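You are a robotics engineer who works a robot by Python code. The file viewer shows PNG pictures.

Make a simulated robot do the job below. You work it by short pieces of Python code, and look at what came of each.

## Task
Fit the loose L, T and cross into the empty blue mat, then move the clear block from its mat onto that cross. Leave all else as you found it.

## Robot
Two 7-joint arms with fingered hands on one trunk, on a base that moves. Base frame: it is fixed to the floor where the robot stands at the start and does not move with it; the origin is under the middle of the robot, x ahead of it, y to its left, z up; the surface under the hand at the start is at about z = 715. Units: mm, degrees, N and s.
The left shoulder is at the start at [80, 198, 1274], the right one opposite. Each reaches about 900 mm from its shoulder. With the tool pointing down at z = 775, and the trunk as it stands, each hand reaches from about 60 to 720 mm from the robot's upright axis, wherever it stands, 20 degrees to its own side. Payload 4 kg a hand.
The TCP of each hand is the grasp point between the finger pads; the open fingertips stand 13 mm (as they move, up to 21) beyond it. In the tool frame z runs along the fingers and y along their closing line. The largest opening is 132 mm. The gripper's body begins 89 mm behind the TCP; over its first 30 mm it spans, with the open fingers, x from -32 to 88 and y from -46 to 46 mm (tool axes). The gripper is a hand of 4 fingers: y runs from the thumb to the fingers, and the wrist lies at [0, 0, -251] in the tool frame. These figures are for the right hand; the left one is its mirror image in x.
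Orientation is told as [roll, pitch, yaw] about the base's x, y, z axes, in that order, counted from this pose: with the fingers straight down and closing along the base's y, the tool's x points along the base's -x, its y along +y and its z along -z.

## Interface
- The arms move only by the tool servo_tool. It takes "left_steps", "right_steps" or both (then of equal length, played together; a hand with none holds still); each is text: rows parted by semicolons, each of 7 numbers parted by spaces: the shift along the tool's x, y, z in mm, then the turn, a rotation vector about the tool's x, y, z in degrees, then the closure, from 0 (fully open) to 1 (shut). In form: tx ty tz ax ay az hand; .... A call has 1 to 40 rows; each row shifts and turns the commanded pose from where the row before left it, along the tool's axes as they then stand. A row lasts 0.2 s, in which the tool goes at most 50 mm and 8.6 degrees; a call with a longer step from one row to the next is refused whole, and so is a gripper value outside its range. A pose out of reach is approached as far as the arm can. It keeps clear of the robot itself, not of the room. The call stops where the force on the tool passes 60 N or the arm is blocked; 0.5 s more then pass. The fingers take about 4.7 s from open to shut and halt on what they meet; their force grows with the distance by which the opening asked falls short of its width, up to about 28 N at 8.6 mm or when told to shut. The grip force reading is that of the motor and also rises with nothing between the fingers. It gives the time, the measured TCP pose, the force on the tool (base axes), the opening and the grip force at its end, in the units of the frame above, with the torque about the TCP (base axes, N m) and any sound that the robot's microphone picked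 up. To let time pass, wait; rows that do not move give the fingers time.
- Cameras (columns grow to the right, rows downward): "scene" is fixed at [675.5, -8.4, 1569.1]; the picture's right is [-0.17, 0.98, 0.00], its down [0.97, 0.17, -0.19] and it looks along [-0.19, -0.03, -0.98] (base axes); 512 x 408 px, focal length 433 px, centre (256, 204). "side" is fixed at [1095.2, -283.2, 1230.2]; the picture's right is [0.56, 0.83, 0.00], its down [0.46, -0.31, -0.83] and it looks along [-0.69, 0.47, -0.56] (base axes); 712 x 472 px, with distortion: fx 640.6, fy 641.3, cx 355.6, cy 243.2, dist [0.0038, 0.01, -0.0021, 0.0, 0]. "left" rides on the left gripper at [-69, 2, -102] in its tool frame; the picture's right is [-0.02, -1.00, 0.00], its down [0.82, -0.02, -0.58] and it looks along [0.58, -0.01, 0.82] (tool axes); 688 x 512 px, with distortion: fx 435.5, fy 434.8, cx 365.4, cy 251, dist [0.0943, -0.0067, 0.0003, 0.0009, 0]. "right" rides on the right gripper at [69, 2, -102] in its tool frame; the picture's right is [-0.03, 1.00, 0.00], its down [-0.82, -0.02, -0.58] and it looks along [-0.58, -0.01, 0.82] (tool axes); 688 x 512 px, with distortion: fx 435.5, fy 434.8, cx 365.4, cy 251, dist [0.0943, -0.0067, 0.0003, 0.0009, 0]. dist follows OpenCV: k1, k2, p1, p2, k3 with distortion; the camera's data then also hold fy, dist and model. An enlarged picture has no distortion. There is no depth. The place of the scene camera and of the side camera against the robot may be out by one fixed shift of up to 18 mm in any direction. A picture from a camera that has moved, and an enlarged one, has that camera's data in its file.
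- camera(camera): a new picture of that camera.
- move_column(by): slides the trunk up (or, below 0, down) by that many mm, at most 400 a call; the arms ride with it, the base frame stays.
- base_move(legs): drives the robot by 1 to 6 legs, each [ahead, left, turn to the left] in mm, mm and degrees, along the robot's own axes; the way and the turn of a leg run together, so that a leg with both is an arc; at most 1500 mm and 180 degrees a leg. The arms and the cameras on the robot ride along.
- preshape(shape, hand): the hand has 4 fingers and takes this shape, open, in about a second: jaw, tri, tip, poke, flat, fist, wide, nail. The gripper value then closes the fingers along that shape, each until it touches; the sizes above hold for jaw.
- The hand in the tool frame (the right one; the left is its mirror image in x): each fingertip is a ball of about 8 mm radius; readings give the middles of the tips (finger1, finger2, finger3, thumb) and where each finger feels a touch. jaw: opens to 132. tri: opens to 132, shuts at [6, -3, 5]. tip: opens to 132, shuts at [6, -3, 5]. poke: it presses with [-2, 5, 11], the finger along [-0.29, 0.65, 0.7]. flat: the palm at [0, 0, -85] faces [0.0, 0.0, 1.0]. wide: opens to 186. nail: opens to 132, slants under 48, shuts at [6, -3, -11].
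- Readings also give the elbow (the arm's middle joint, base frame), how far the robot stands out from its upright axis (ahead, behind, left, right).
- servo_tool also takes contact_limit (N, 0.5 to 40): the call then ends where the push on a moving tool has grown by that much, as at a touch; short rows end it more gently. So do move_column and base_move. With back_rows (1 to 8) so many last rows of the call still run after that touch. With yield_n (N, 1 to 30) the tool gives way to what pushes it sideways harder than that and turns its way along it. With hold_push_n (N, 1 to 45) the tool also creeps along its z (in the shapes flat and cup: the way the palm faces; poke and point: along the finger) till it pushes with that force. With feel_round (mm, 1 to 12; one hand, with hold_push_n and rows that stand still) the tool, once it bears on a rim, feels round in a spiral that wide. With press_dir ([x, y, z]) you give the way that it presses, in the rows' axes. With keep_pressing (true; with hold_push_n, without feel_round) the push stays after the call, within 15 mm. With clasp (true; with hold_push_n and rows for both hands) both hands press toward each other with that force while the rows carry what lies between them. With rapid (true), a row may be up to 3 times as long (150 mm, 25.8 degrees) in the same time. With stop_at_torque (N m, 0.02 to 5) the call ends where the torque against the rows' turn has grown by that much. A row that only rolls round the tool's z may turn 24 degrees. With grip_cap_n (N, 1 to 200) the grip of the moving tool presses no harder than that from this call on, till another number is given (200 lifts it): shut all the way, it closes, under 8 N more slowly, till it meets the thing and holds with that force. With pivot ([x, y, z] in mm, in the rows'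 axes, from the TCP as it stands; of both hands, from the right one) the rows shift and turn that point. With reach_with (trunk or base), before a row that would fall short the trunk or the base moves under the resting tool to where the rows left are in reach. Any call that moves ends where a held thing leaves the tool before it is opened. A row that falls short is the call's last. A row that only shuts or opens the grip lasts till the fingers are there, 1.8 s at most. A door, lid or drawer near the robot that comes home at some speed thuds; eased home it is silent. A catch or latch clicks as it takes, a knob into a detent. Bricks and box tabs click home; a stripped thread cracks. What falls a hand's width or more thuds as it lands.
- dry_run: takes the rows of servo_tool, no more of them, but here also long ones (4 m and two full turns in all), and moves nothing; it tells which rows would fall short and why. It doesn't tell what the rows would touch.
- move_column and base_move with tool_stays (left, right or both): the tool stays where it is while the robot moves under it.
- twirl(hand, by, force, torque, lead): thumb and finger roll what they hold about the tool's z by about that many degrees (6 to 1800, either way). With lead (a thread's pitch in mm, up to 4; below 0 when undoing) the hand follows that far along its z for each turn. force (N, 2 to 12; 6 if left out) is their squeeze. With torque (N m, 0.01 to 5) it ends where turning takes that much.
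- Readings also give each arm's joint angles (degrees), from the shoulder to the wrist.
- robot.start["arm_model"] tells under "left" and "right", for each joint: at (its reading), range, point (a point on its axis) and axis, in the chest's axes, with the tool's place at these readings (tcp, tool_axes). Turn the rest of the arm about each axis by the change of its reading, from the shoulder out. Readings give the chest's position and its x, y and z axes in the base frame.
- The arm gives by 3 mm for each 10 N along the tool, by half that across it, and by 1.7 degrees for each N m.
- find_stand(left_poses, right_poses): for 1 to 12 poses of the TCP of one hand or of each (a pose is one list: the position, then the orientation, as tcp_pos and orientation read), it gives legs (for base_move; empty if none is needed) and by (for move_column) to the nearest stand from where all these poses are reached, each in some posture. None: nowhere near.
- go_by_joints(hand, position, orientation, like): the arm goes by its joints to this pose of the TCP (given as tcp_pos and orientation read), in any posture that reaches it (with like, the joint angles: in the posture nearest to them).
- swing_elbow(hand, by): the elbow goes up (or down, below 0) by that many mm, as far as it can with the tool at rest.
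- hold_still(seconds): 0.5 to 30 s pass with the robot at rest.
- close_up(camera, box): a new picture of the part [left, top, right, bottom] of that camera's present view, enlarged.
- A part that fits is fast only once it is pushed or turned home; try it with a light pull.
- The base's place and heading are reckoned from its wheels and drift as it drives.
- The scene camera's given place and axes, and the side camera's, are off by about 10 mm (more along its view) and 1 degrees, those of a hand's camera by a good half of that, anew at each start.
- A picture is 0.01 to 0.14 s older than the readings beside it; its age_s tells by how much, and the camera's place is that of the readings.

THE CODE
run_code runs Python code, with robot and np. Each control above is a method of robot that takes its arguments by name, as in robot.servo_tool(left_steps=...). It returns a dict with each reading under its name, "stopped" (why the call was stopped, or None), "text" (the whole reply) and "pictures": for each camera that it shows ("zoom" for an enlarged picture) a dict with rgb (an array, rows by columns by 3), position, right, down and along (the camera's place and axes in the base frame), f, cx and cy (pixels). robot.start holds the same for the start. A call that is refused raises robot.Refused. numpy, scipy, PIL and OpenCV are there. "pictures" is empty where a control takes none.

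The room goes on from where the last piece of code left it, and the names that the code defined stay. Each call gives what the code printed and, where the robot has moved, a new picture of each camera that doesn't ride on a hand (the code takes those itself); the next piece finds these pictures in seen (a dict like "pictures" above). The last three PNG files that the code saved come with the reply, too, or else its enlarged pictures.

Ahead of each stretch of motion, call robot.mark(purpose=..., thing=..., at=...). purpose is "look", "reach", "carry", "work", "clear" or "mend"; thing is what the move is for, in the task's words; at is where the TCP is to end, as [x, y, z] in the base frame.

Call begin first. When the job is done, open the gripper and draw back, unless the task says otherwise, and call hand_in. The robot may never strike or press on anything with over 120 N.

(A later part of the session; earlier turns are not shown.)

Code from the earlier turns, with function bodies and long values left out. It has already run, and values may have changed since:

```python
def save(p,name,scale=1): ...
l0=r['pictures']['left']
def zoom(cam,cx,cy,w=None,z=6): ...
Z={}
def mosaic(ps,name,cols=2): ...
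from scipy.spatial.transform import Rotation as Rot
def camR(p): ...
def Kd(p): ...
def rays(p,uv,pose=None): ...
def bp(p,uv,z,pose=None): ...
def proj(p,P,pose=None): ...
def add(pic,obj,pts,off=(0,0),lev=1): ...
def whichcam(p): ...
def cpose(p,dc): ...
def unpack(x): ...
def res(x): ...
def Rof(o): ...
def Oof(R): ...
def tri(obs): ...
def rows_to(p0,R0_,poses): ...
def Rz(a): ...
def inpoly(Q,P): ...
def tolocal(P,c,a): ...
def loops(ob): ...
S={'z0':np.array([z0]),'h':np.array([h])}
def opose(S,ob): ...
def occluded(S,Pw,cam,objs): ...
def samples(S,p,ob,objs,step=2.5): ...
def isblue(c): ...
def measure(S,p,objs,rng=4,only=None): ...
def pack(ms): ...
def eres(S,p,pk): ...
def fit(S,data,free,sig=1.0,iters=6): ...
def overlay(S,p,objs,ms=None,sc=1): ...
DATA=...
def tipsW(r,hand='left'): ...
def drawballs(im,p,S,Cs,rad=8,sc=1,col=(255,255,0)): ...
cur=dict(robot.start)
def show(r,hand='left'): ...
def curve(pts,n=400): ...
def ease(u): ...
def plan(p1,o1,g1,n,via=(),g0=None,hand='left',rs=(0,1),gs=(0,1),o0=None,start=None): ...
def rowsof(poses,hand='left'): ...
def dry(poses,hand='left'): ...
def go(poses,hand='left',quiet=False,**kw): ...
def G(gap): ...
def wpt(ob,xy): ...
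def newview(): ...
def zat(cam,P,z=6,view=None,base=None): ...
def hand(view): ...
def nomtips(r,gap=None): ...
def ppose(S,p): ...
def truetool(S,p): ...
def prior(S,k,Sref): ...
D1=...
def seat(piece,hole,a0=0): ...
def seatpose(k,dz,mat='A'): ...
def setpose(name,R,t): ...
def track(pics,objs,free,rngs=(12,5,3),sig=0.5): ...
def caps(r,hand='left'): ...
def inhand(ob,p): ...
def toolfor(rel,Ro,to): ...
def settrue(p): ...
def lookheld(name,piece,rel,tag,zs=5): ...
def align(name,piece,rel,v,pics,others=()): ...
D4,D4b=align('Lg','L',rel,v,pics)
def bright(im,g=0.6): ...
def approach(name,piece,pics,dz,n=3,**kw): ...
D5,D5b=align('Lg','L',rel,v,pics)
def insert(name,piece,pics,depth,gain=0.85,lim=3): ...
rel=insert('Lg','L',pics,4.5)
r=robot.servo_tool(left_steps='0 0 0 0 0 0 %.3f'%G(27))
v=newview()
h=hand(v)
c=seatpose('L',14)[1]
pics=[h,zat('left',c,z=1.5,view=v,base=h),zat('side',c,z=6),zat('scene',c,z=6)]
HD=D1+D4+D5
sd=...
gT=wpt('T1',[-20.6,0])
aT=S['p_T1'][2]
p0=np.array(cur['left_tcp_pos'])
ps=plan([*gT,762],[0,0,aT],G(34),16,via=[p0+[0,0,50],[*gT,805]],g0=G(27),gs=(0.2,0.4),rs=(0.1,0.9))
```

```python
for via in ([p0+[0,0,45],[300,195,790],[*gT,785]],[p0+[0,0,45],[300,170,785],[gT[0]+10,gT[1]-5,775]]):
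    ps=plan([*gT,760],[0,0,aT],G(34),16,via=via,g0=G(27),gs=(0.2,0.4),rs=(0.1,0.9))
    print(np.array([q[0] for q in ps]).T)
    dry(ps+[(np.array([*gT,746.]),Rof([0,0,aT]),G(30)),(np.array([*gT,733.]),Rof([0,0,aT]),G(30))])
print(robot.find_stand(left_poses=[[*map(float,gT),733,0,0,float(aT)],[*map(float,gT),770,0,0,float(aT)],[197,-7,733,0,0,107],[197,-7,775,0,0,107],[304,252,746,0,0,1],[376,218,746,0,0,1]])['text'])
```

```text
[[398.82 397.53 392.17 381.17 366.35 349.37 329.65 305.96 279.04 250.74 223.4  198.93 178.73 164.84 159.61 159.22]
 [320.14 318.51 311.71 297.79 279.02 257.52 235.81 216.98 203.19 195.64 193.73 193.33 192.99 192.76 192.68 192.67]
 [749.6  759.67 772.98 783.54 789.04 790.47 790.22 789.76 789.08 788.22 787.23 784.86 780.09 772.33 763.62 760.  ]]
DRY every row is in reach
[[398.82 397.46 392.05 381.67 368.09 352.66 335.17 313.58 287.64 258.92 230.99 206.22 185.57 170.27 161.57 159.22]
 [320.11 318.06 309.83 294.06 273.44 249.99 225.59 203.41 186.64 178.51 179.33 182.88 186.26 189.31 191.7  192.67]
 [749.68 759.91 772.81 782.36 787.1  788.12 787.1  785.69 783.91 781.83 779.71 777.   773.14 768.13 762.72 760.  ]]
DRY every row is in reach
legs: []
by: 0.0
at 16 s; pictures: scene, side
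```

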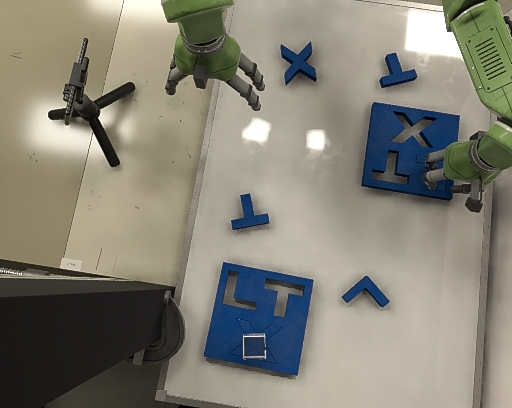

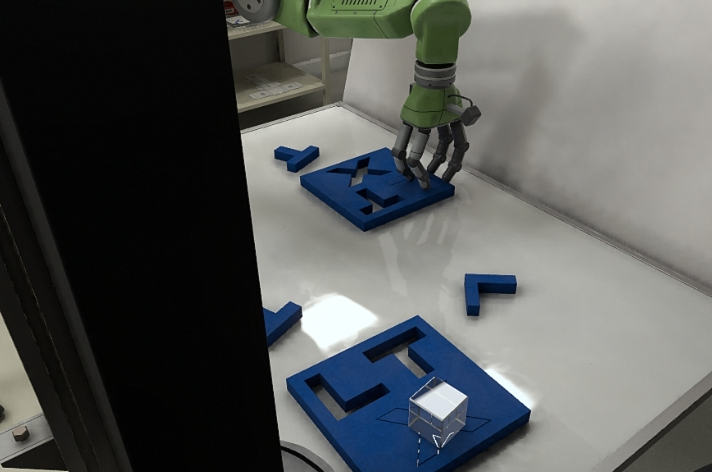

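```python
ps=plan([*gT,756],[0,0,aT],G(32),16,via=[p0+[0,0,45],[300,195,790],[*gT,783]],g0=G(27),gs=(0.2,0.25),rs=(0.1,0.9))
if dry(ps):
    robot.mark(purpose='reach',thing='loose T',at=[float(gT[0]),float(gT[1]),734.])
    r=go(ps)
    def lookat(ob,tag,xy=(0,0),z=1.4):
        v=newview(); h=hand(v); c=np.r_[wpt(ob,xy),730]
        ps=[h,zat('left',c,z=z,view=v,base=h),zat('side',c+[0,0,5],z=6),zat('scene',c,z=6)]
        for p,k in zip(ps,'hzsc'): Z[k+tag]=p
        for rng in (16,8,3):
            D=[(p,pack(measure(S,p,[ob],rng))) for p in ps[:2]]; sd,rr=fit(S,D,['v_'+v],iters=5,sig=0.5)
        print('view',S['v_'+v],rr); R,t=truetool(S,h); Ro,to=opose(S,ob); print('tcp in piece',Ro.T@(t-to),Oof(Ro.T@R))
        return v,ps,D
    v,pics,D8=lookat('T1','8',(-8,0))
    mosaic([bright(overlay(S,p,['T1'])) for p in pics],'m1.png')
```

```text
DRY every row is in reach
  stopped stopped in row 7 (right hand): the arm was blocked; the commanded pose is now the measured one
  t 18.7
  left_tcp_pos [357.4, 267.9, 790.9]
  left_orientation [-0.4, -0.8, 6.3]
  left_ft_force [-0.4, 0.1, 0.1]
  left_wrist_torque [-0.01, 0.01, 0.01]
  left_finger_gap 32.7
  left_gripper_force 0.1
  left_shape jaw
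  left_fingertips [[-18.0, 24.4, 4.5], [18.0, 23.9, 5.2], [18.2, -24.7, 5.0], [-18.2, -24.3, 5.0]]
  left_joint angles [14.8, -42.7, 63.0, 84.5, 132.9, 130.9, -146.0]
  left_elbow [58.5, 192.0, 999.4]
  left joints allow a turn about the tool's z of [0.0, -340.0]
  the left upper arm leant on something, up to 91 N 
  trunk travel left (down, up) [-677.0, 163.0]
  robot x, y, heading [1.4, 1.1, -0.1]
  chest position [1.8, 1.7, 1268.1]
  hardest press of base, trunk or arm so far 86 N
  stops so far 1
  stopped in row 7 (right hand) the arm was blocked; the commanded pose is now the measured one
view [-0.53  1.1  -1.22 -0.    0.02 -0.17] [(99, 0.12), (99, 0.11)]
tcp in piece [190.65 -16.03  74.16] [ -0.5   -0.76 -19.07]
at 19 s; hardest press of base, trunk or arm so far: 86 N; pictures: scene, side, m1.png
```

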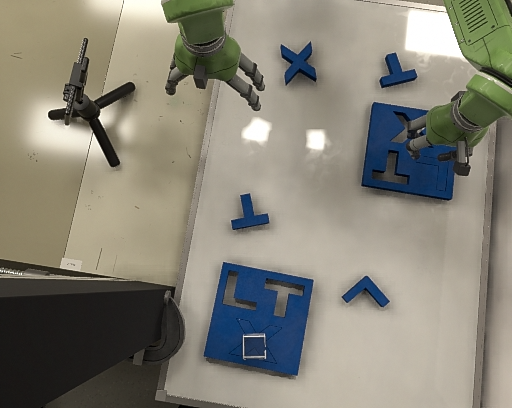

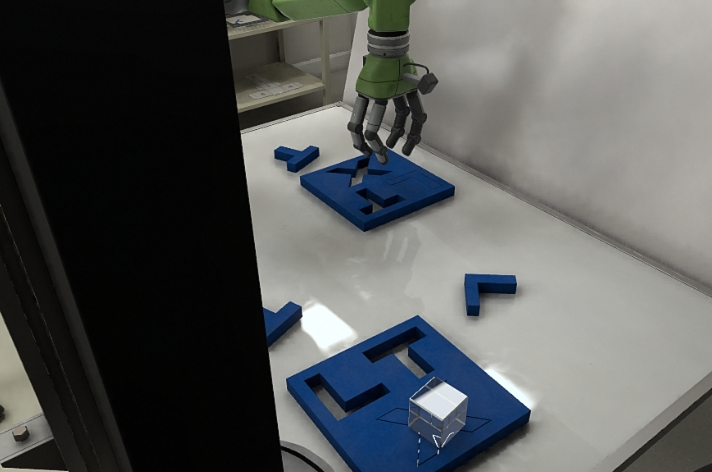

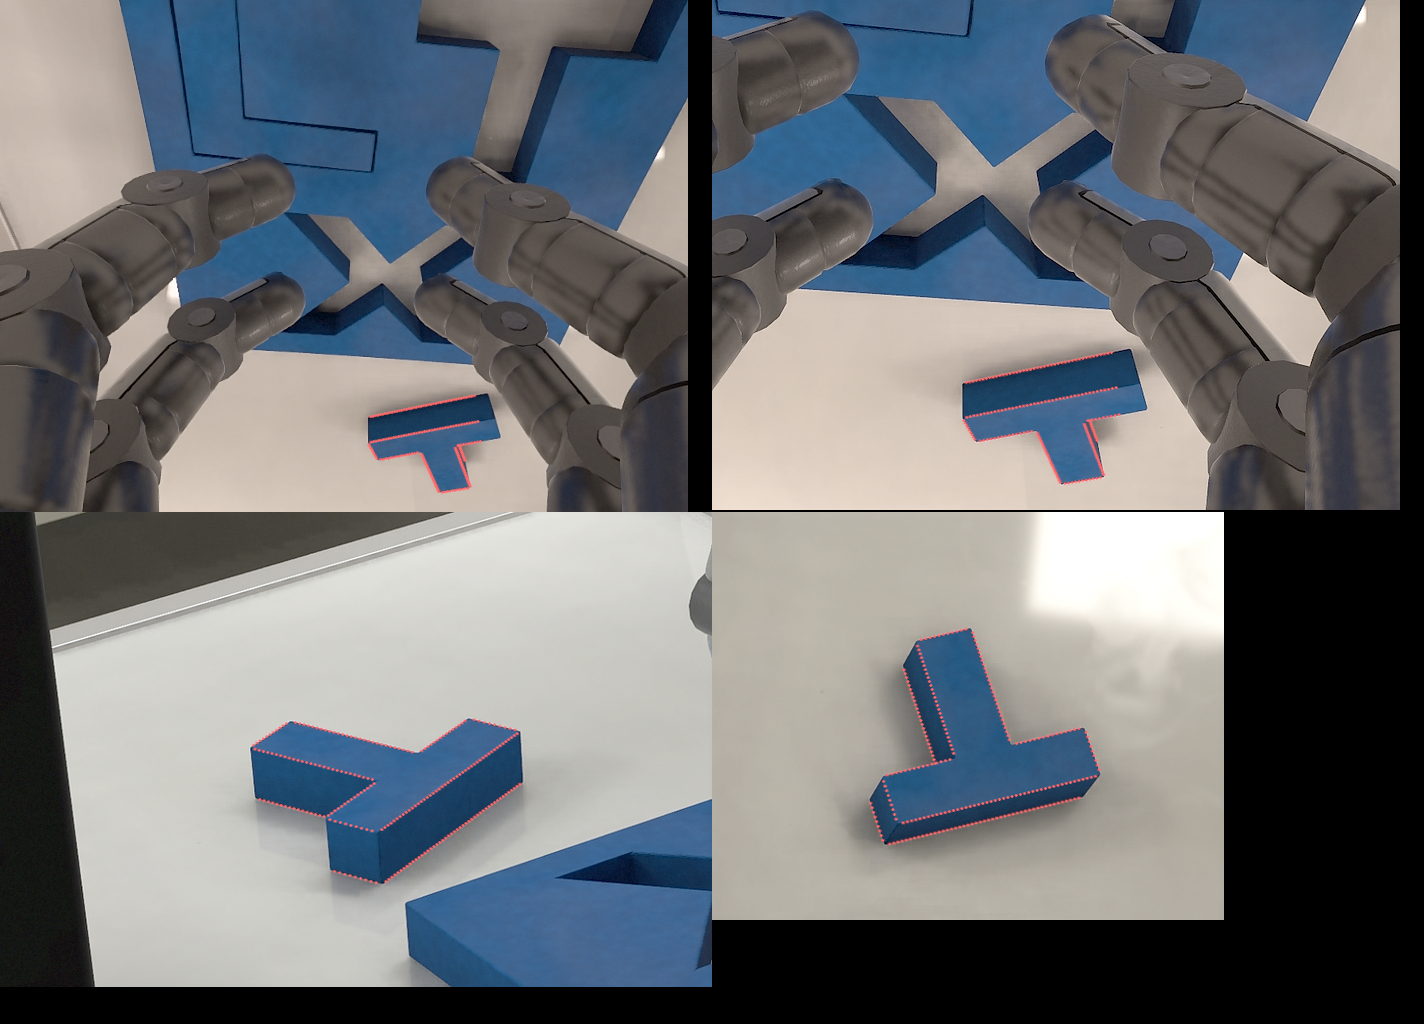

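```python
print(r['text'])
AM=robot.start['arm_model']
def fk(q,hand='left',chest=None):
    m=AM[hand]; R=np.eye(3); t=np.zeros(3); pts=[]
    for i in range(7):
        p=np.array(m['point'][i]); a=np.array(m['axis'][i]); a=a/np.linalg.norm(a); pts.append(R@p+t)
        Ri=Rot.from_rotvec(a*np.radians(q[i]-m['at'][i])).as_matrix(); t=t+R@(p-Ri@p); R=R@Ri
    c=np.array(chest if chest is not None else cur['chest position'])
    return R@np.array(m['tool_axes']).T,R@np.array(m['tcp'])+t+c,np.array(pts)+c
R_,t_,pts=fk(cur['left_joint angles']); print(t_,Oof(R_)); print(pts)
l0['view']='l0'
o_,D_=rays(l0,[(337,377),(330,510),(568,377),(606,455),(394,377),(398,510),(509,377),(560,510)],ppose(S,l0))
sl=D_[:,1]/D_[:,0]; print(o_,sl)
for a,b in ((0,2),(1,3),(4,6),(5,7)):
    dx=-(2*o_[1]-2*1.0)/(sl[a]+sl[b]); print('mast x',o_[0]+dx,'half width',o_[1]+sl[a]*dx)
p=zoom('side',300,60,z=3); save(p,'m1.png'); save(l0,'m2.png')
```

```text
t: 18.7
left_tcp_pos: [357.4, 267.9, 790.9]
left_orientation: [-0.4, -0.8, 6.3]
left_ft_force: [-0.4, 0.1, 0.1]
left_wrist_torque: [-0.01, 0.01, 0.01]
left_finger_gap: 32.7
left_gripper_force: 0.1
left_shape: jaw
left_fingertips: [[-18.0, 24.4, 4.5], [18.0, 23.9, 5.2], [18.2, -24.7, 5.0], [-18.2, -24.3, 5.0]]
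left_joint angles: [14.8, -42.7, 63.0, 84.5, 132.9, 130.9, -146.0]
left_elbow: [58.5, 192.0, 999.4]
right_tcp_pos: [362.9, -137.2, 892.8]
right_orientation: [0.0, 0.1, -0.2]
right_ft_force: [0.3, -0.3, 0.7]
right_wrist_torque: [0.02, 0.02, 0.02]
right_finger_gap: 131.8
right_gripper_force: 0.0
right_shape: jaw
right_fingertips: [[18.2, 74.1, 5.6], [-17.7, 73.2, 5.5], [-18.2, -73.7, 4.1], [17.2, -74.0, 5.5]]
right_joint angles: [-12.1, -45.9, 80.0, 84.1, 105.1, 164.7, 27.2]
right_elbow: [84.1, -197.4, 1031.4]
left joints allow a turn about the tool's z of: [0.0, -340.0]
the left upper arm leant on something, up to 91 N
trunk travel left (down, up): [-677.0, 163.0]
robot x, y, heading: [1.4, 1.1, -0.1]
stands out: [451.0, 275.0, 333.0, 286.0]
chest position: [1.8, 1.7, 1268.1]
chest axes: [[1.0, 0.0, -0.0012], [0.0, 1.0, -0.0003], [0.0012, 0.0003, 1.0]]
hardest press of base, trunk or arm so far: 86 N
stops so far: 1
stopped in row 7 (right hand): the arm was blocked; the commanded pose is now the measured one
[358.5  270.18 791.85] [-0.35 -0.96  6.27]
[[  80.9   199.2  1368.3 ]
 [  80.99  199.22 1268.3 ]
 [ -29.07  170.07 1144.82]
 [  59.97  193.62  999.78]
 [ 160.17  220.08  990.01]
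 [ 354.09  271.29 1043.1 ]
 [ 355.34  270.97  973.12]]
[ 365.77  108.03 1014.78] [-0.07 -0.07  0.57  0.57  0.09  0.08  0.41  0.42]
mast x -60.687194595844176 half width 139.06011088900777
mast x -55.708388703163564 half width 136.0192297900501
mast x -62.92356566182832 half width 70.30223278513503
mast x -62.21900332457193 half width 74.47968737555374
at 19 s; hardest press of base, trunk or arm so far: 86 N; pictures: m1.png, m2.png
```

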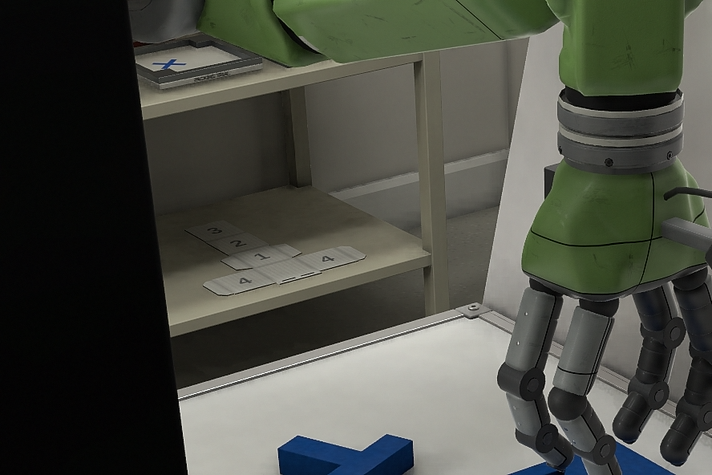

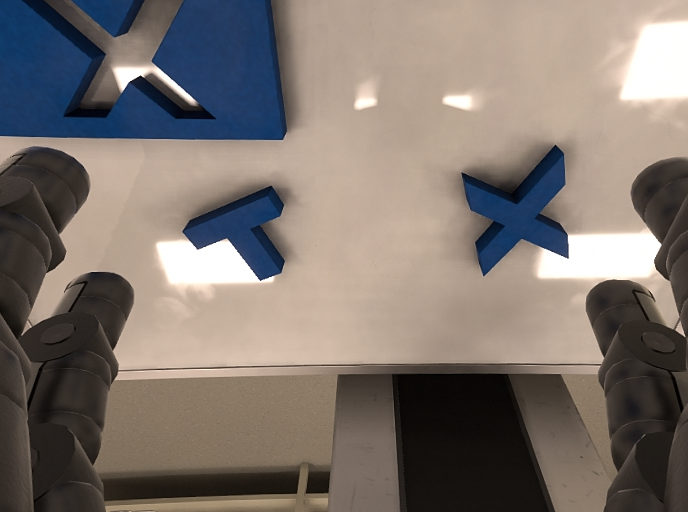

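```python
def mastgap(r=None):
    r=r or cur; q=r['left_joint angles']; _,_,pts=fk(q,chest=[0,0,0]); a=np.radians(q[0]); e=np.array([np.cos(a),np.sin(a)]); n=np.array([-e[1],e[0]]); out=[]
    M=np.array([[-60,y] for y in range(0,139,6)]+[[x,138] for x in range(-60,-200,-6)],float)
    for p in pts[2:4]:
        d=M-p[:2]; u=np.abs(d@e)-40; w=np.abs(d@n)-58
        out.append(float(np.min(np.hypot(np.maximum(u,0),np.maximum(w,0))+np.minimum(np.maximum(u,w),0))))
    return np.round(out,1)
print(mastgap(),mastgap(robot.start))
settrue(pics[0])
ps=plan([425,145,780],[0,0,aT],G(32),14,via=[[420,262,786],[432,205,782]],rs=(0.1,1))
print(np.array([q[0] for q in ps]).T)
if dry(ps):
    robot.mark(purpose='mend',thing='left arm clear of the mast, on the way to the loose T',at=[425.,145.,780.])
    r=go(ps); print(mastgap())
```

```text
[-4.1 88. ] [50.2 51.4]
read [357.4, 267.9, 790.9] [-0.4, -0.8, 6.3] true [357.19 268.11 790.37] [-0.5  -0.76  6.13]
[[359.66 366.58 377.14 390.46 405.33 419.33 426.64 428.5  428.71 428.07 427.06 426.04 425.28 425.  ]
 [267.86 267.03 265.34 262.23 256.64 246.49 230.18 212.12 194.68 178.75 165.08 154.41 147.48 145.  ]
 [790.19 789.7  788.93 787.9  786.63 785.16 783.77 782.72 781.89 781.22 780.7  780.32 780.08 780.  ]]
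DRY every row is in reach
  stopped None
  t 21.8
  left_tcp_pos [423.7, 144.3, 779.0]
  left_orientation [0.4, -0.3, 25.2]
  left_ft_force [0.0, 0.3, -0.7]
  left_wrist_torque [0.0, 0.05, 0.0]
  left_finger_gap 32.7
  left_gripper_force 0.1
  left_shape jaw
  left_fingertips [[-18.0, 24.4, 4.5], [18.0, 23.9, 5.2], [18.2, -24.7, 5.0], [-18.2, -24.3, 5.0]]
  left_joint angles [-9.0, -24.5, 53.6, 76.2, 130.5, 133.1, -104.8]
  left_elbow [121.5, 191.2, 987.2]
  left joints allow a turn about the tool's z of [70.0, -290.0]
  the left upper arm leant on something, up to 52 N 
  trunk travel left (down, up) [-677.0, 163.0]
  robot x, y, heading [1.4, 1.1, -0.1]
  chest position [1.9, 1.2, 1268.1]
  hardest press of base, trunk or arm so far 86 N
  stops so far 1
[ 29.2 133.7]
at 22 s; hardest press of base, trunk or arm so far: 86 N; pictures: scene, side
```

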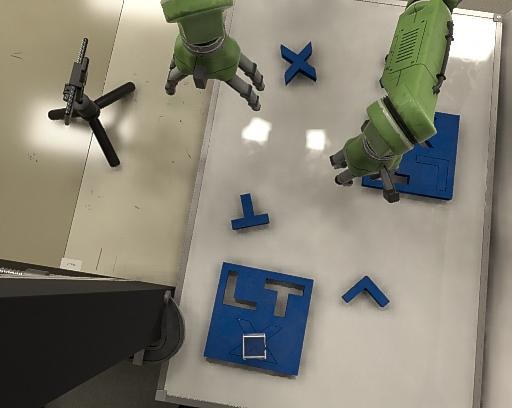

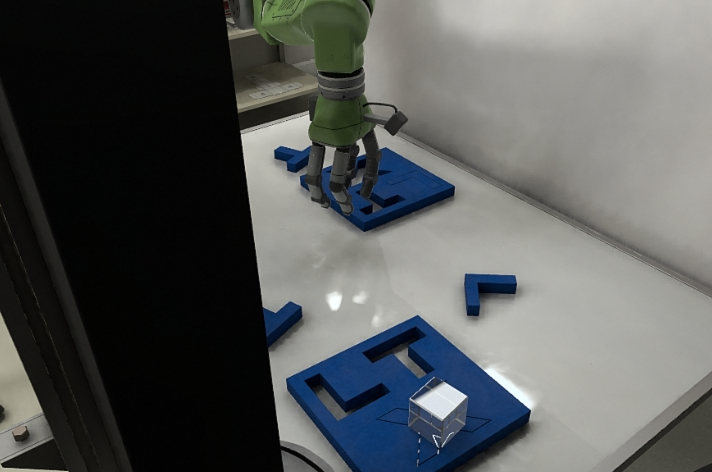

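```python
robot.mark(purpose='reach',thing='loose T',at=[float(gT[0]),float(gT[1]),734.])
r=robot.base_move(legs=[[-230,50,0]],tool_stays='right'); cur.update(r); print(r['text']); print(mastgap())
v,pics,D9=lookat('T1','9',(-8,0))
mosaic([bright(overlay(S,p,['T1','A'])) for p in pics],'m1.png')
```

```text
t: 26.9
left_tcp_pos: [196.8, 196.4, 781.3]
left_orientation: [0.3, -0.3, 25.2]
left_ft_force: [0.0, -0.6, 0.3]
left_wrist_torque: [0.01, -0.02, 0.02]
left_finger_gap: 32.7
left_gripper_force: 0.0
left_shape: jaw
left_fingertips: [[-18.0, 24.4, 4.5], [18.0, 23.9, 5.2], [18.2, -24.7, 5.0], [-18.2, -24.3, 5.0]]
left_joint angles: [-9.0, -24.8, 53.7, 76.4, 130.5, 133.2, -104.9]
left_elbow: [-104.9, 244.6, 984.7]
right_tcp_pos: [365.9, -135.8, 893.4]
right_orientation: [0.0, 0.0, -0.2]
right_ft_force: [-0.4, 0.8, -0.9]
right_wrist_torque: [0.0, 0.01, 0.0]
right_finger_gap: 131.8
right_gripper_force: 0.1
right_shape: jaw
right_fingertips: [[18.2, 74.1, 5.6], [-17.7, 73.2, 5.5], [-18.2, -73.7, 4.1], [17.2, -74.0, 5.5]]
right_joint angles: [-1.2, 17.7, 44.1, 51.0, 119.7, 148.2, 30.9]
right_elbow: [65.4, -139.7, 1060.4]
trunk travel left (down, up): [-678.0, 162.0]
robot x, y, heading: [-225.5, 51.8, 0.0]
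stands out: [653.0, 275.0, 276.0, 275.0]
chest position: [-225.1, 52.4, 1267.7]
chest axes: [[1.0, -0.0008, -0.0016], [0.0008, 1.0, -0.0003], [0.0016, 0.0003, 1.0]]
hardest press of base, trunk or arm so far: 86 N
stops so far: 1
[ 28.7 132.5]
view [ 0.14 -0.93  0.28 -0.18  0.15 -0.19] [(100, 0.07), (100, 0.08)]
tcp in piece [ 14.27 -14.14  64.01] [ 0.19 -0.08 -0.06]
at 27 s; hardest press of base, trunk or arm so far: 86 N; pictures: scene, side, m1.png
```

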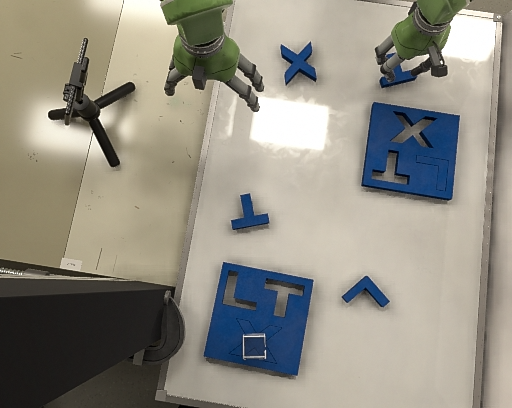

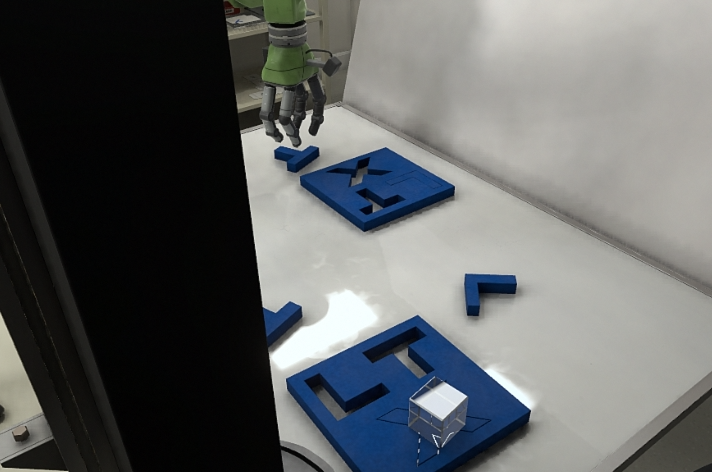

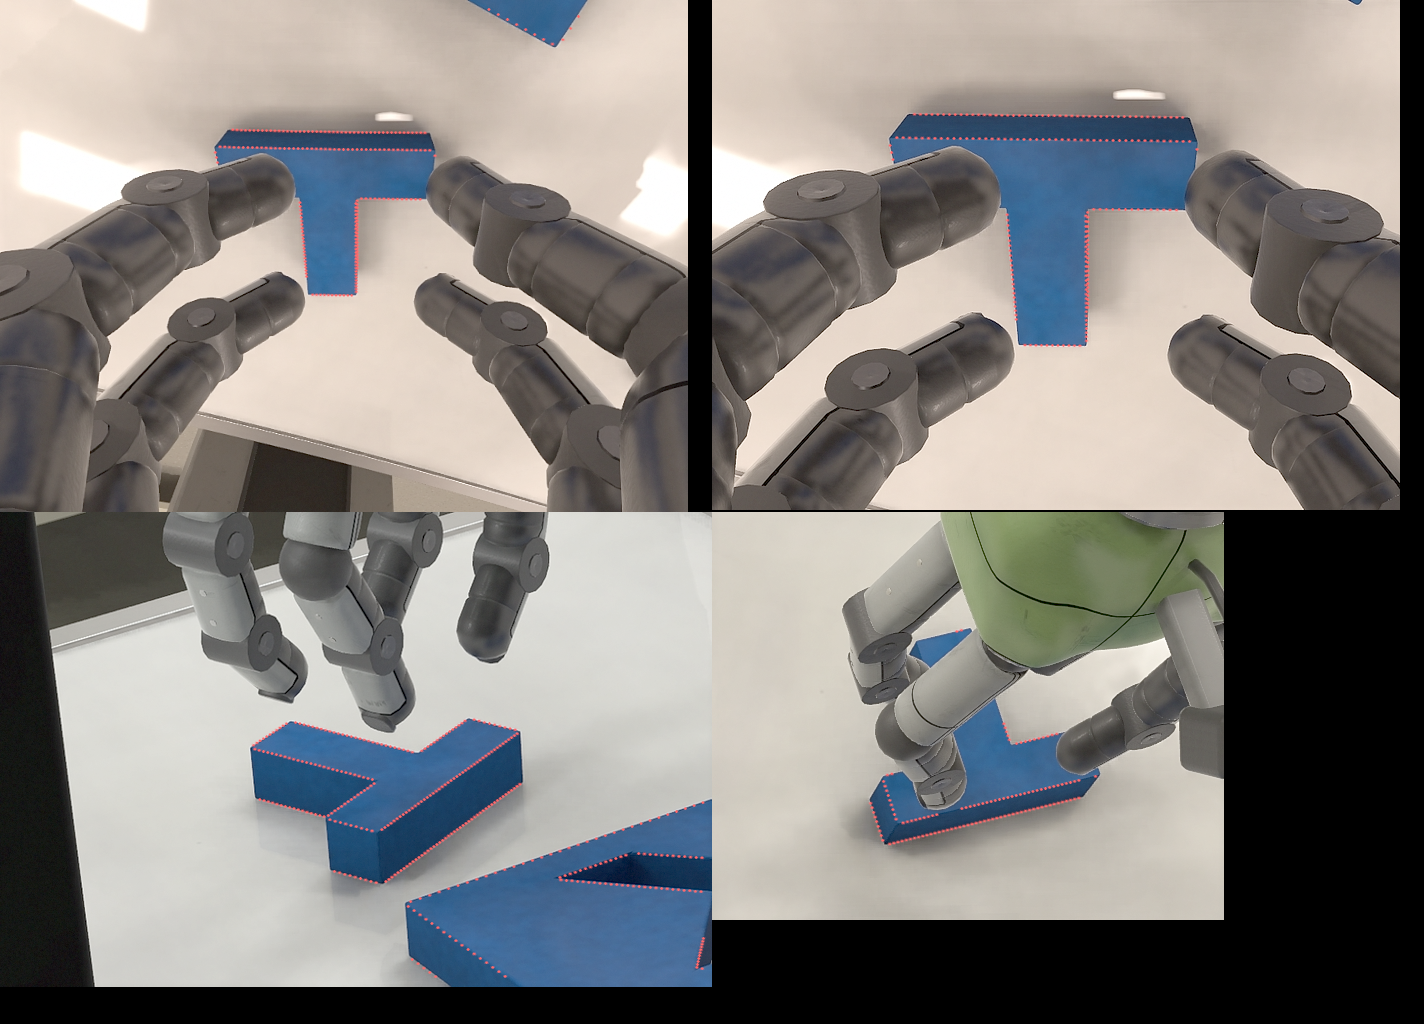

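```python
def brief(r):
    print({k:r.get(k) for k in ('stopped','t','left_tcp_pos','left_orientation','left_ft_force','left_finger_gap','left_gripper_force','left_joint angles','left_touch')},'mast',mastgap())
    for l in r['text'].split('\n'):
        if any(w in l for w in('leant','sound','heard','thud','click','short')): print('!!',l)
settrue(pics[0]); gT=wpt('T1',[-20.6,0])
ps=plan([*gT,749],[0,0,aT],G(32),7,via=[[*gT,768]])
if dry(ps):
    r=go(ps,quiet=True); brief(r)
    v,pics,D10=lookat('T1','10',(-10,0))
    mosaic([bright(overlay(S,p,['T1'])) for p in pics[1:3]],'m1.png')
```

```text
read [196.8, 196.4, 781.3] [0.3, -0.3, 25.2] true [196.79 194.72 780.22] [ 0.19 -0.08 25.14]
DRY every row is in reach
{'stopped': None, 't': 28.8, 'left_tcp_pos': [158.5, 193.6, 749.3], 'left_orientation': [0.4, -0.3, 25.2], 'left_ft_force': [0.5, -0.4, 0.0], 'left_finger_gap': 32.7, 'left_gripper_force': 0.0, 'left_joint angles': [-10.5, -30.4, 49.2, 82.8, 134.7, 126.7, -99.2], 'left_touch': None} mast [25.9 93.1]
view [-0.05 -1.71  0.07  0.01  0.01 -0.14] [(123, 0.1), (122, 0.1)]
tcp in piece [-21.15  -0.16  33.35] [ 0.17 -0.17 -0.05]
at 29 s; hardest press of base, trunk or arm so far: 86 N; pictures: scene, side, m1.png
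```

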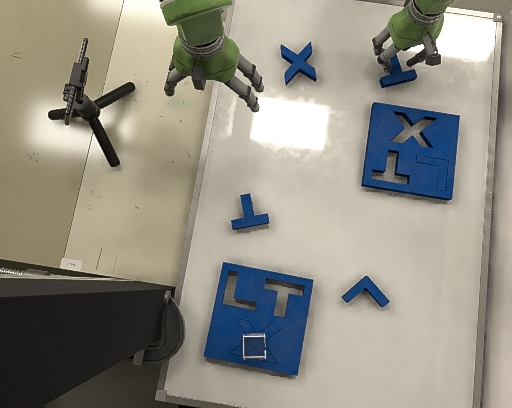

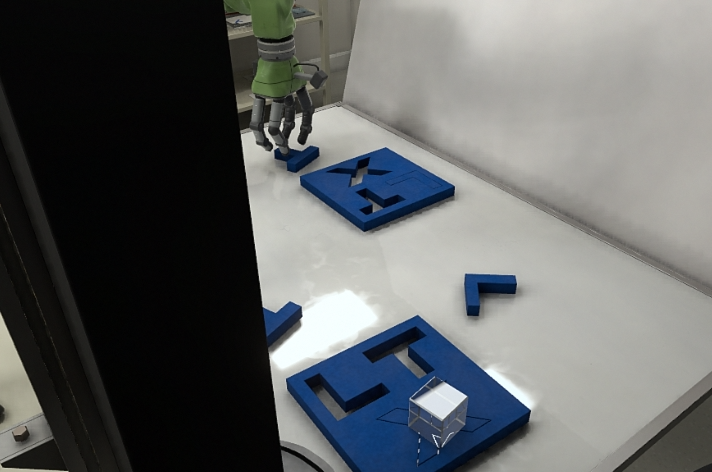

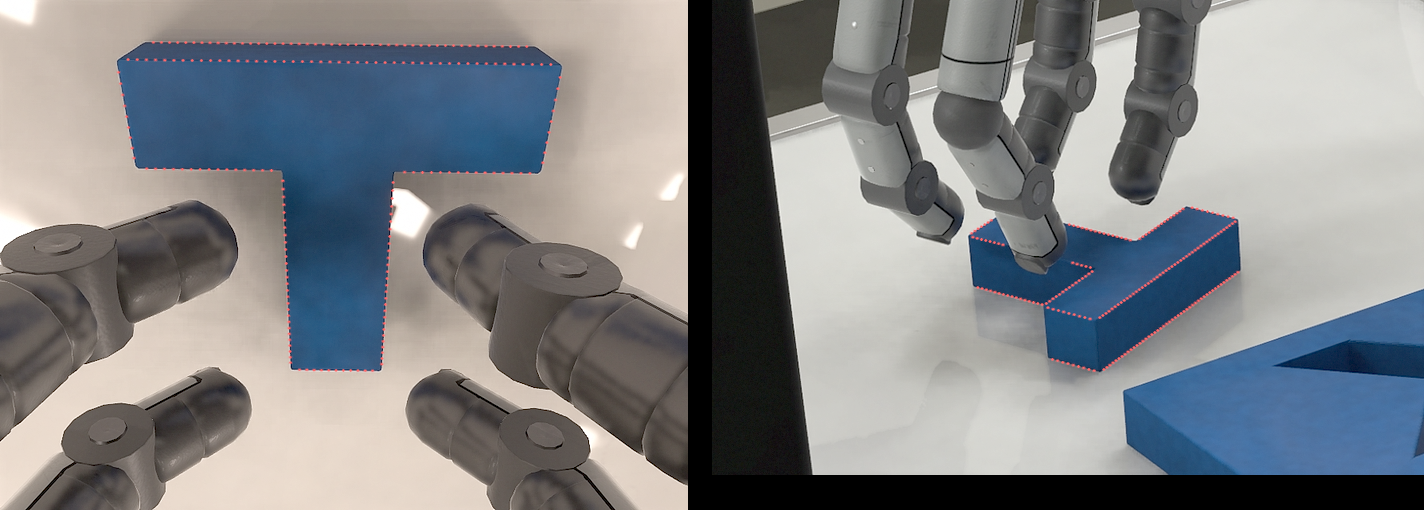

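```python
settrue(pics[0]); gT=wpt('T1',[-20.5,-0.6])
r=go(plan([*gT,734.0],[0,0,aT],G(29),4,g0=G(32)),quiet=True); brief(r)
v,pics,D11=lookat('T1','11',(-10,0))
R_,t_=truetool(S,pics[0]); Ro,to=opose(S,'T1'); q=Ro.T@(t_-to)
if r['stopped'] is None and -22<q[0]<-19 and abs(q[1])<2.5 and 16<q[2]<18.8:
    r=robot.servo_tool(left_steps='0 0 0 0 0 0 1',grip_cap_n=12); cur.update(r); brief(r)
    h=hand(v); c=np.r_[wpt('T1',(-10,0)),730]
    pg=[h,zat('left',c,z=1.4,view=v,base=h),zat('side',c+[0,0,5],z=6),zat('scene',c,z=6)]
    for p in pg[:2]:
        for k in ('position','right','down','along'): p[k]=pics[0][k]
    setpose('Tg',*opose(S,'T1')); track(pg,['Tg'],['p_Tg'])
    mosaic([bright(overlay(S,p,['Tg'])) for p in pg[1:3]],'m1.png')
```

```text
read [158.5, 193.6, 749.3] [0.4, -0.3, 25.2] true [158.79 192.29 749.56] [ 0.17 -0.17 25.15]
{'stopped': None, 't': 30.0, 'left_tcp_pos': [160.1, 192.6, 734.9], 'left_orientation': [-0.1, -0.1, 25.3], 'left_ft_force': [0.9, -0.1, 0.8], 'left_finger_gap': 29.3, 'left_gripper_force': 0.1, 'left_joint angles': [-10.1, -29.0, 46.5, 82.0, 137.4, 123.1, -97.2], 'left_touch': None} mast [25.5 93.6]
view [-0.2  -2.3  -0.49 -0.02  0.14 -0.09] [(117, 0.08), (117, 0.09)]
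tcp in piece [-20.09  -1.2   17.68] [-0.23  0.02  0.06]
{'stopped': None, 't': 31.2, 'left_tcp_pos': [160.0, 192.7, 734.8], 'left_orientation': [-0.1, -0.1, 25.3], 'left_ft_force': [0.1, 0.2, 0.0], 'left_finger_gap': 16.5, 'left_gripper_force': 12.7, 'left_joint angles': [-10.2, -29.0, 46.5, 82.0, 137.4, 123.1, -97.2], 'left_touch': [[-18.2, 9.9, 4.4], [18.4, 10.7, 4.0], [18.8, -9.1, 3.8], [-17.9, -10.2, 5.1]]} mast [25.7 93.5]
res [(100, 0.07), (100, 0.11), (92, 0.2), (91, 0.12)]
p_Tg [177.84 201.48  25.32 716.8   -0.18   0.35] sd [0.01 0.02 0.03 0.02 0.07 0.05]
at 31 s; hardest press of base, trunk or arm so far: 86 N; pictures: scene, side, m1.png
```

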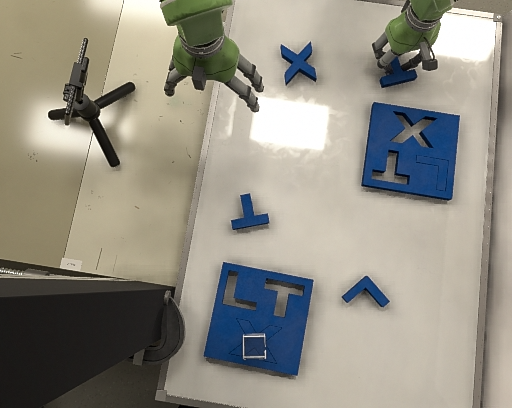

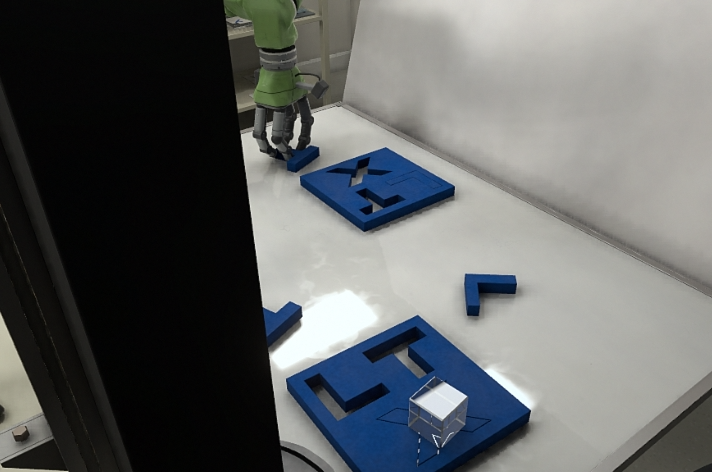

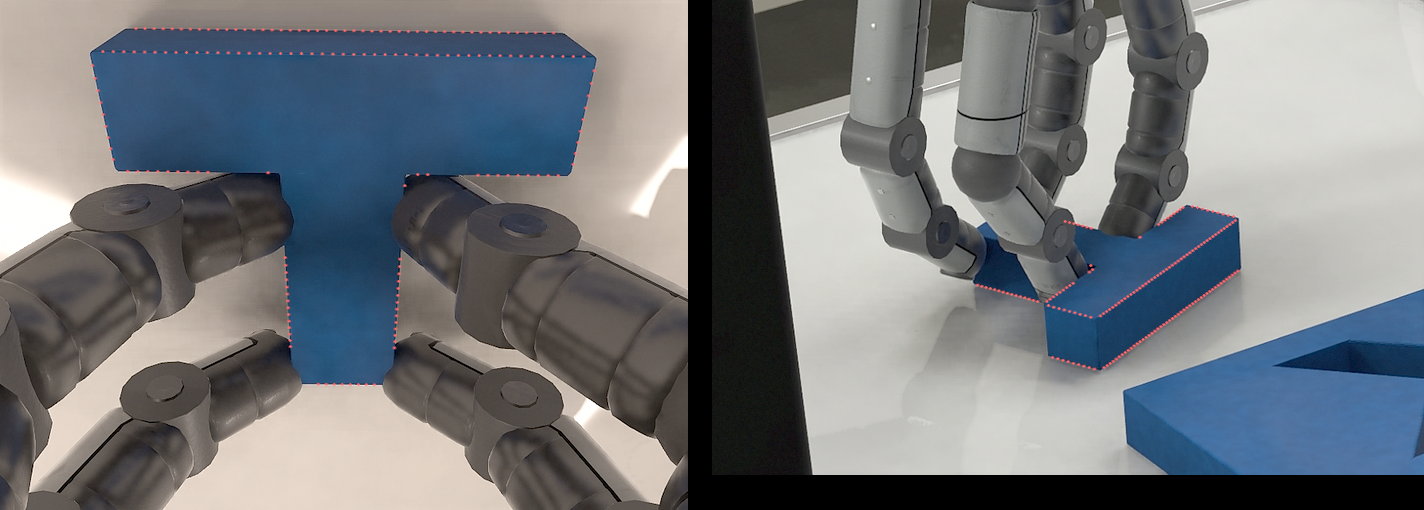

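```python
FILLED={'hL'}
_measure=measure
def measure(S,p,objs,rng=4,only=None): return [q for q in _measure(S,p,objs,rng,only) if not(q['ob']=='A' and q['k'] in FILLED) and not(q['ob']=='B' and q['k']=='hX')]
rel=inhand('Tg',pg[0]); settrue(pg[0]); R,t=toolfor(rel,*seatpose('T',S['h'][0]+6)); print('target',t,Oof(R))
p0=np.array(cur['left_tcp_pos'])
ps=plan(t,Oof(R),1,18,via=[p0+[0,0,62],t+[0,0,35]],rs=(0.15,0.9))
print(np.array([q[0] for q in ps]).T)
if dry(ps):
    robot.mark(purpose='carry',thing='loose T',at=[float(t[0]),float(t[1]),746.])
    r=go(ps,quiet=True); brief(r)
    v,pics=lookheld('Tg','T',rel,'12',zs=6)
    D12,_=align('Tg','T',rel,v,pics)
    mosaic([bright(overlay(S,p,['Tg','A'])) for p in pics],'m1.png')
```

```text
read [160.0, 192.7, 734.8] [-0.1, -0.1, 25.3] true [160.19 191.8  733.89] [-0.23  0.02 25.26]
target [376.27 217.34 755.84] [-0.05 -0.33  1.13]
[[160.23 160.8  163.29 169.76 181.59 198.04 217.42 238.4  260.09 281.79 302.91 322.86 340.95 356.37 367.96 374.35 376.14 376.27]
 [191.81 191.87 192.17 192.93 194.33 196.28 198.57 201.05 203.61 206.17 208.67 211.03 213.17 214.99 216.36 217.12 217.33 217.34]
 [736.23 742.89 753.05 765.08 776.3  784.68 789.95 792.68 793.46 792.9  791.47 789.   785.24 779.9  772.75 764.58 758.18 755.84]]
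DRY every row is in reach
{'stopped': None, 't': 35.1, 'left_tcp_pos': [375.0, 219.9, 753.8], 'left_orientation': [-0.1, -0.3, 1.4], 'left_ft_force': [-0.1, -0.7, 0.1], 'left_finger_gap': 16.5, 'left_gripper_force': 11.7, 'left_joint angles': [-3.1, 20.8, 30.6, 40.3, 144.0, 111.2, -121.4], 'left_touch': [[-18.3, 10.4, 5.3], [17.8, 10.1, 4.8], [18.4, -10.1, 4.3], [-18.3, -10.0, 4.5]]} mast [155.7 309.3]
view [ 1.01 -2.26  0.21  0.01 -0.18 -0.04] [0.02 0.11 0.14 0.1  0.06 0.04] [(128, 0.1), (49, 0.1)]
err by grip  [ 1.15 -0.46 21.42 -0.18 -0.18  0.33]
err by edges [ 1.12 -0.48 21.29 -0.29 -0.51  0.34] [0.02 0.02 0.04 0.03 0.09 0.06] [(86, 0.11), (89, 0.17), (87, 0.33), (75, 0.43)]
at 35 s; hardest press of base, trunk or arm so far: 86 N; pictures: scene, side, m1.png
```

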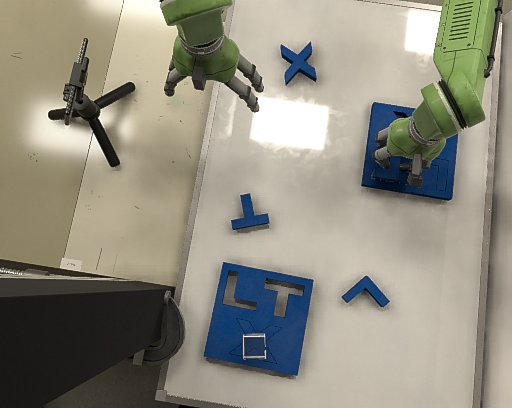

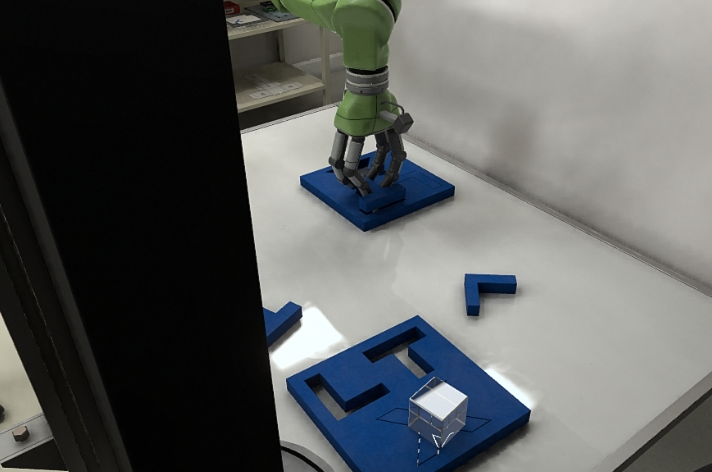

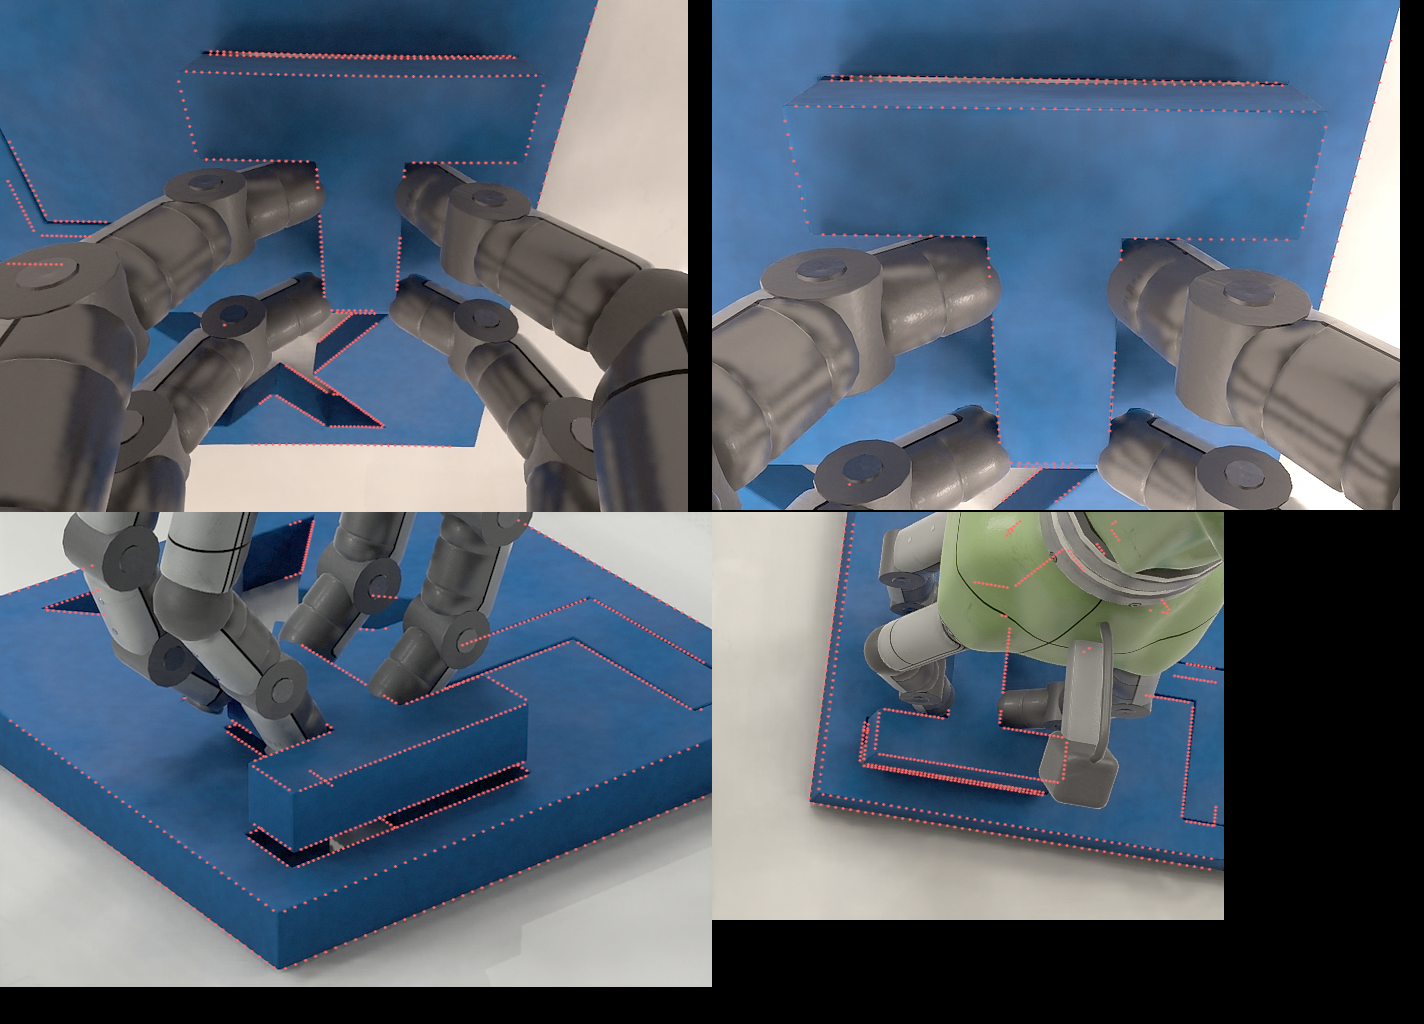

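```python
def approach(name,piece,pics,dz,n=3,gain=0.7,rel=None,**kw):
    rel=rel or inhand(name,pics[0]); settrue(pics[0]); R,t=toolfor(rel,*seatpose(piece,dz)); p0=np.array(cur['left_tcp_pos']); o0=np.array(cur['left_orientation'])
    t[:2]=p0[:2]+gain*(t-p0)[:2]; o=o0+(Oof(R)-o0)*[0.7,0.7,0.9]; print('target',t,o)
    r=go(plan(t,o,1,n),quiet=True,**kw); brief(r); return rel
rel=approach('Tg','T',pics,S['h'][0]+1.6,n=2,rel=rel)
v,pics=lookheld('Tg','T',rel,'13',zs=6)
D13,_=align('Tg','T',rel,v,pics)
mosaic([bright(p['rgb']) for p in pics[1:3]],'m1.png')
```

```text
read [375.0, 219.9, 753.8] [-0.1, -0.3, 1.4] true [377.37 216.82 754.53] [-0.23 -0.5   1.47]
target [376.6  217.19 751.44] [-0.11 -0.38  1.17]
{'stopped': None, 't': 35.8, 'left_tcp_pos': [375.2, 220.2, 753.3], 'left_orientation': [-0.2, -0.3, 1.0], 'left_ft_force': [-0.1, -0.6, 0.0], 'left_finger_gap': 16.5, 'left_gripper_force': 12.2, 'left_joint angles': [-3.1, 21.0, 30.3, 40.1, 144.2, 110.7, -121.8], 'left_touch': [[-18.3, 10.8, 5.1], [18.1, 9.4, 5.3], [18.3, -9.7, 4.6], [-17.9, -10.0, 5.1]]} mast [156.3 309.7]
view [ 2.03 -3.65  1.61 -0.05 -0.23  0.01] [0.02 0.11 0.14 0.1  0.06 0.04] [(129, 0.12), (50, 0.3)]
err by grip  [ 1.25 -0.09 19.74 -0.17 -0.23 -0.13]
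err by edges [ 1.16 -0.11 19.46 -0.11 -0.45 -0.23] [0.02 0.03 0.04 0.04 0.09 0.07] [(85, 0.13), (88, 0.25), (90, 0.32), (73, 0.33)]
at 36 s; hardest press of base, trunk or arm so far: 86 N; pictures: scene, side, m1.png
```

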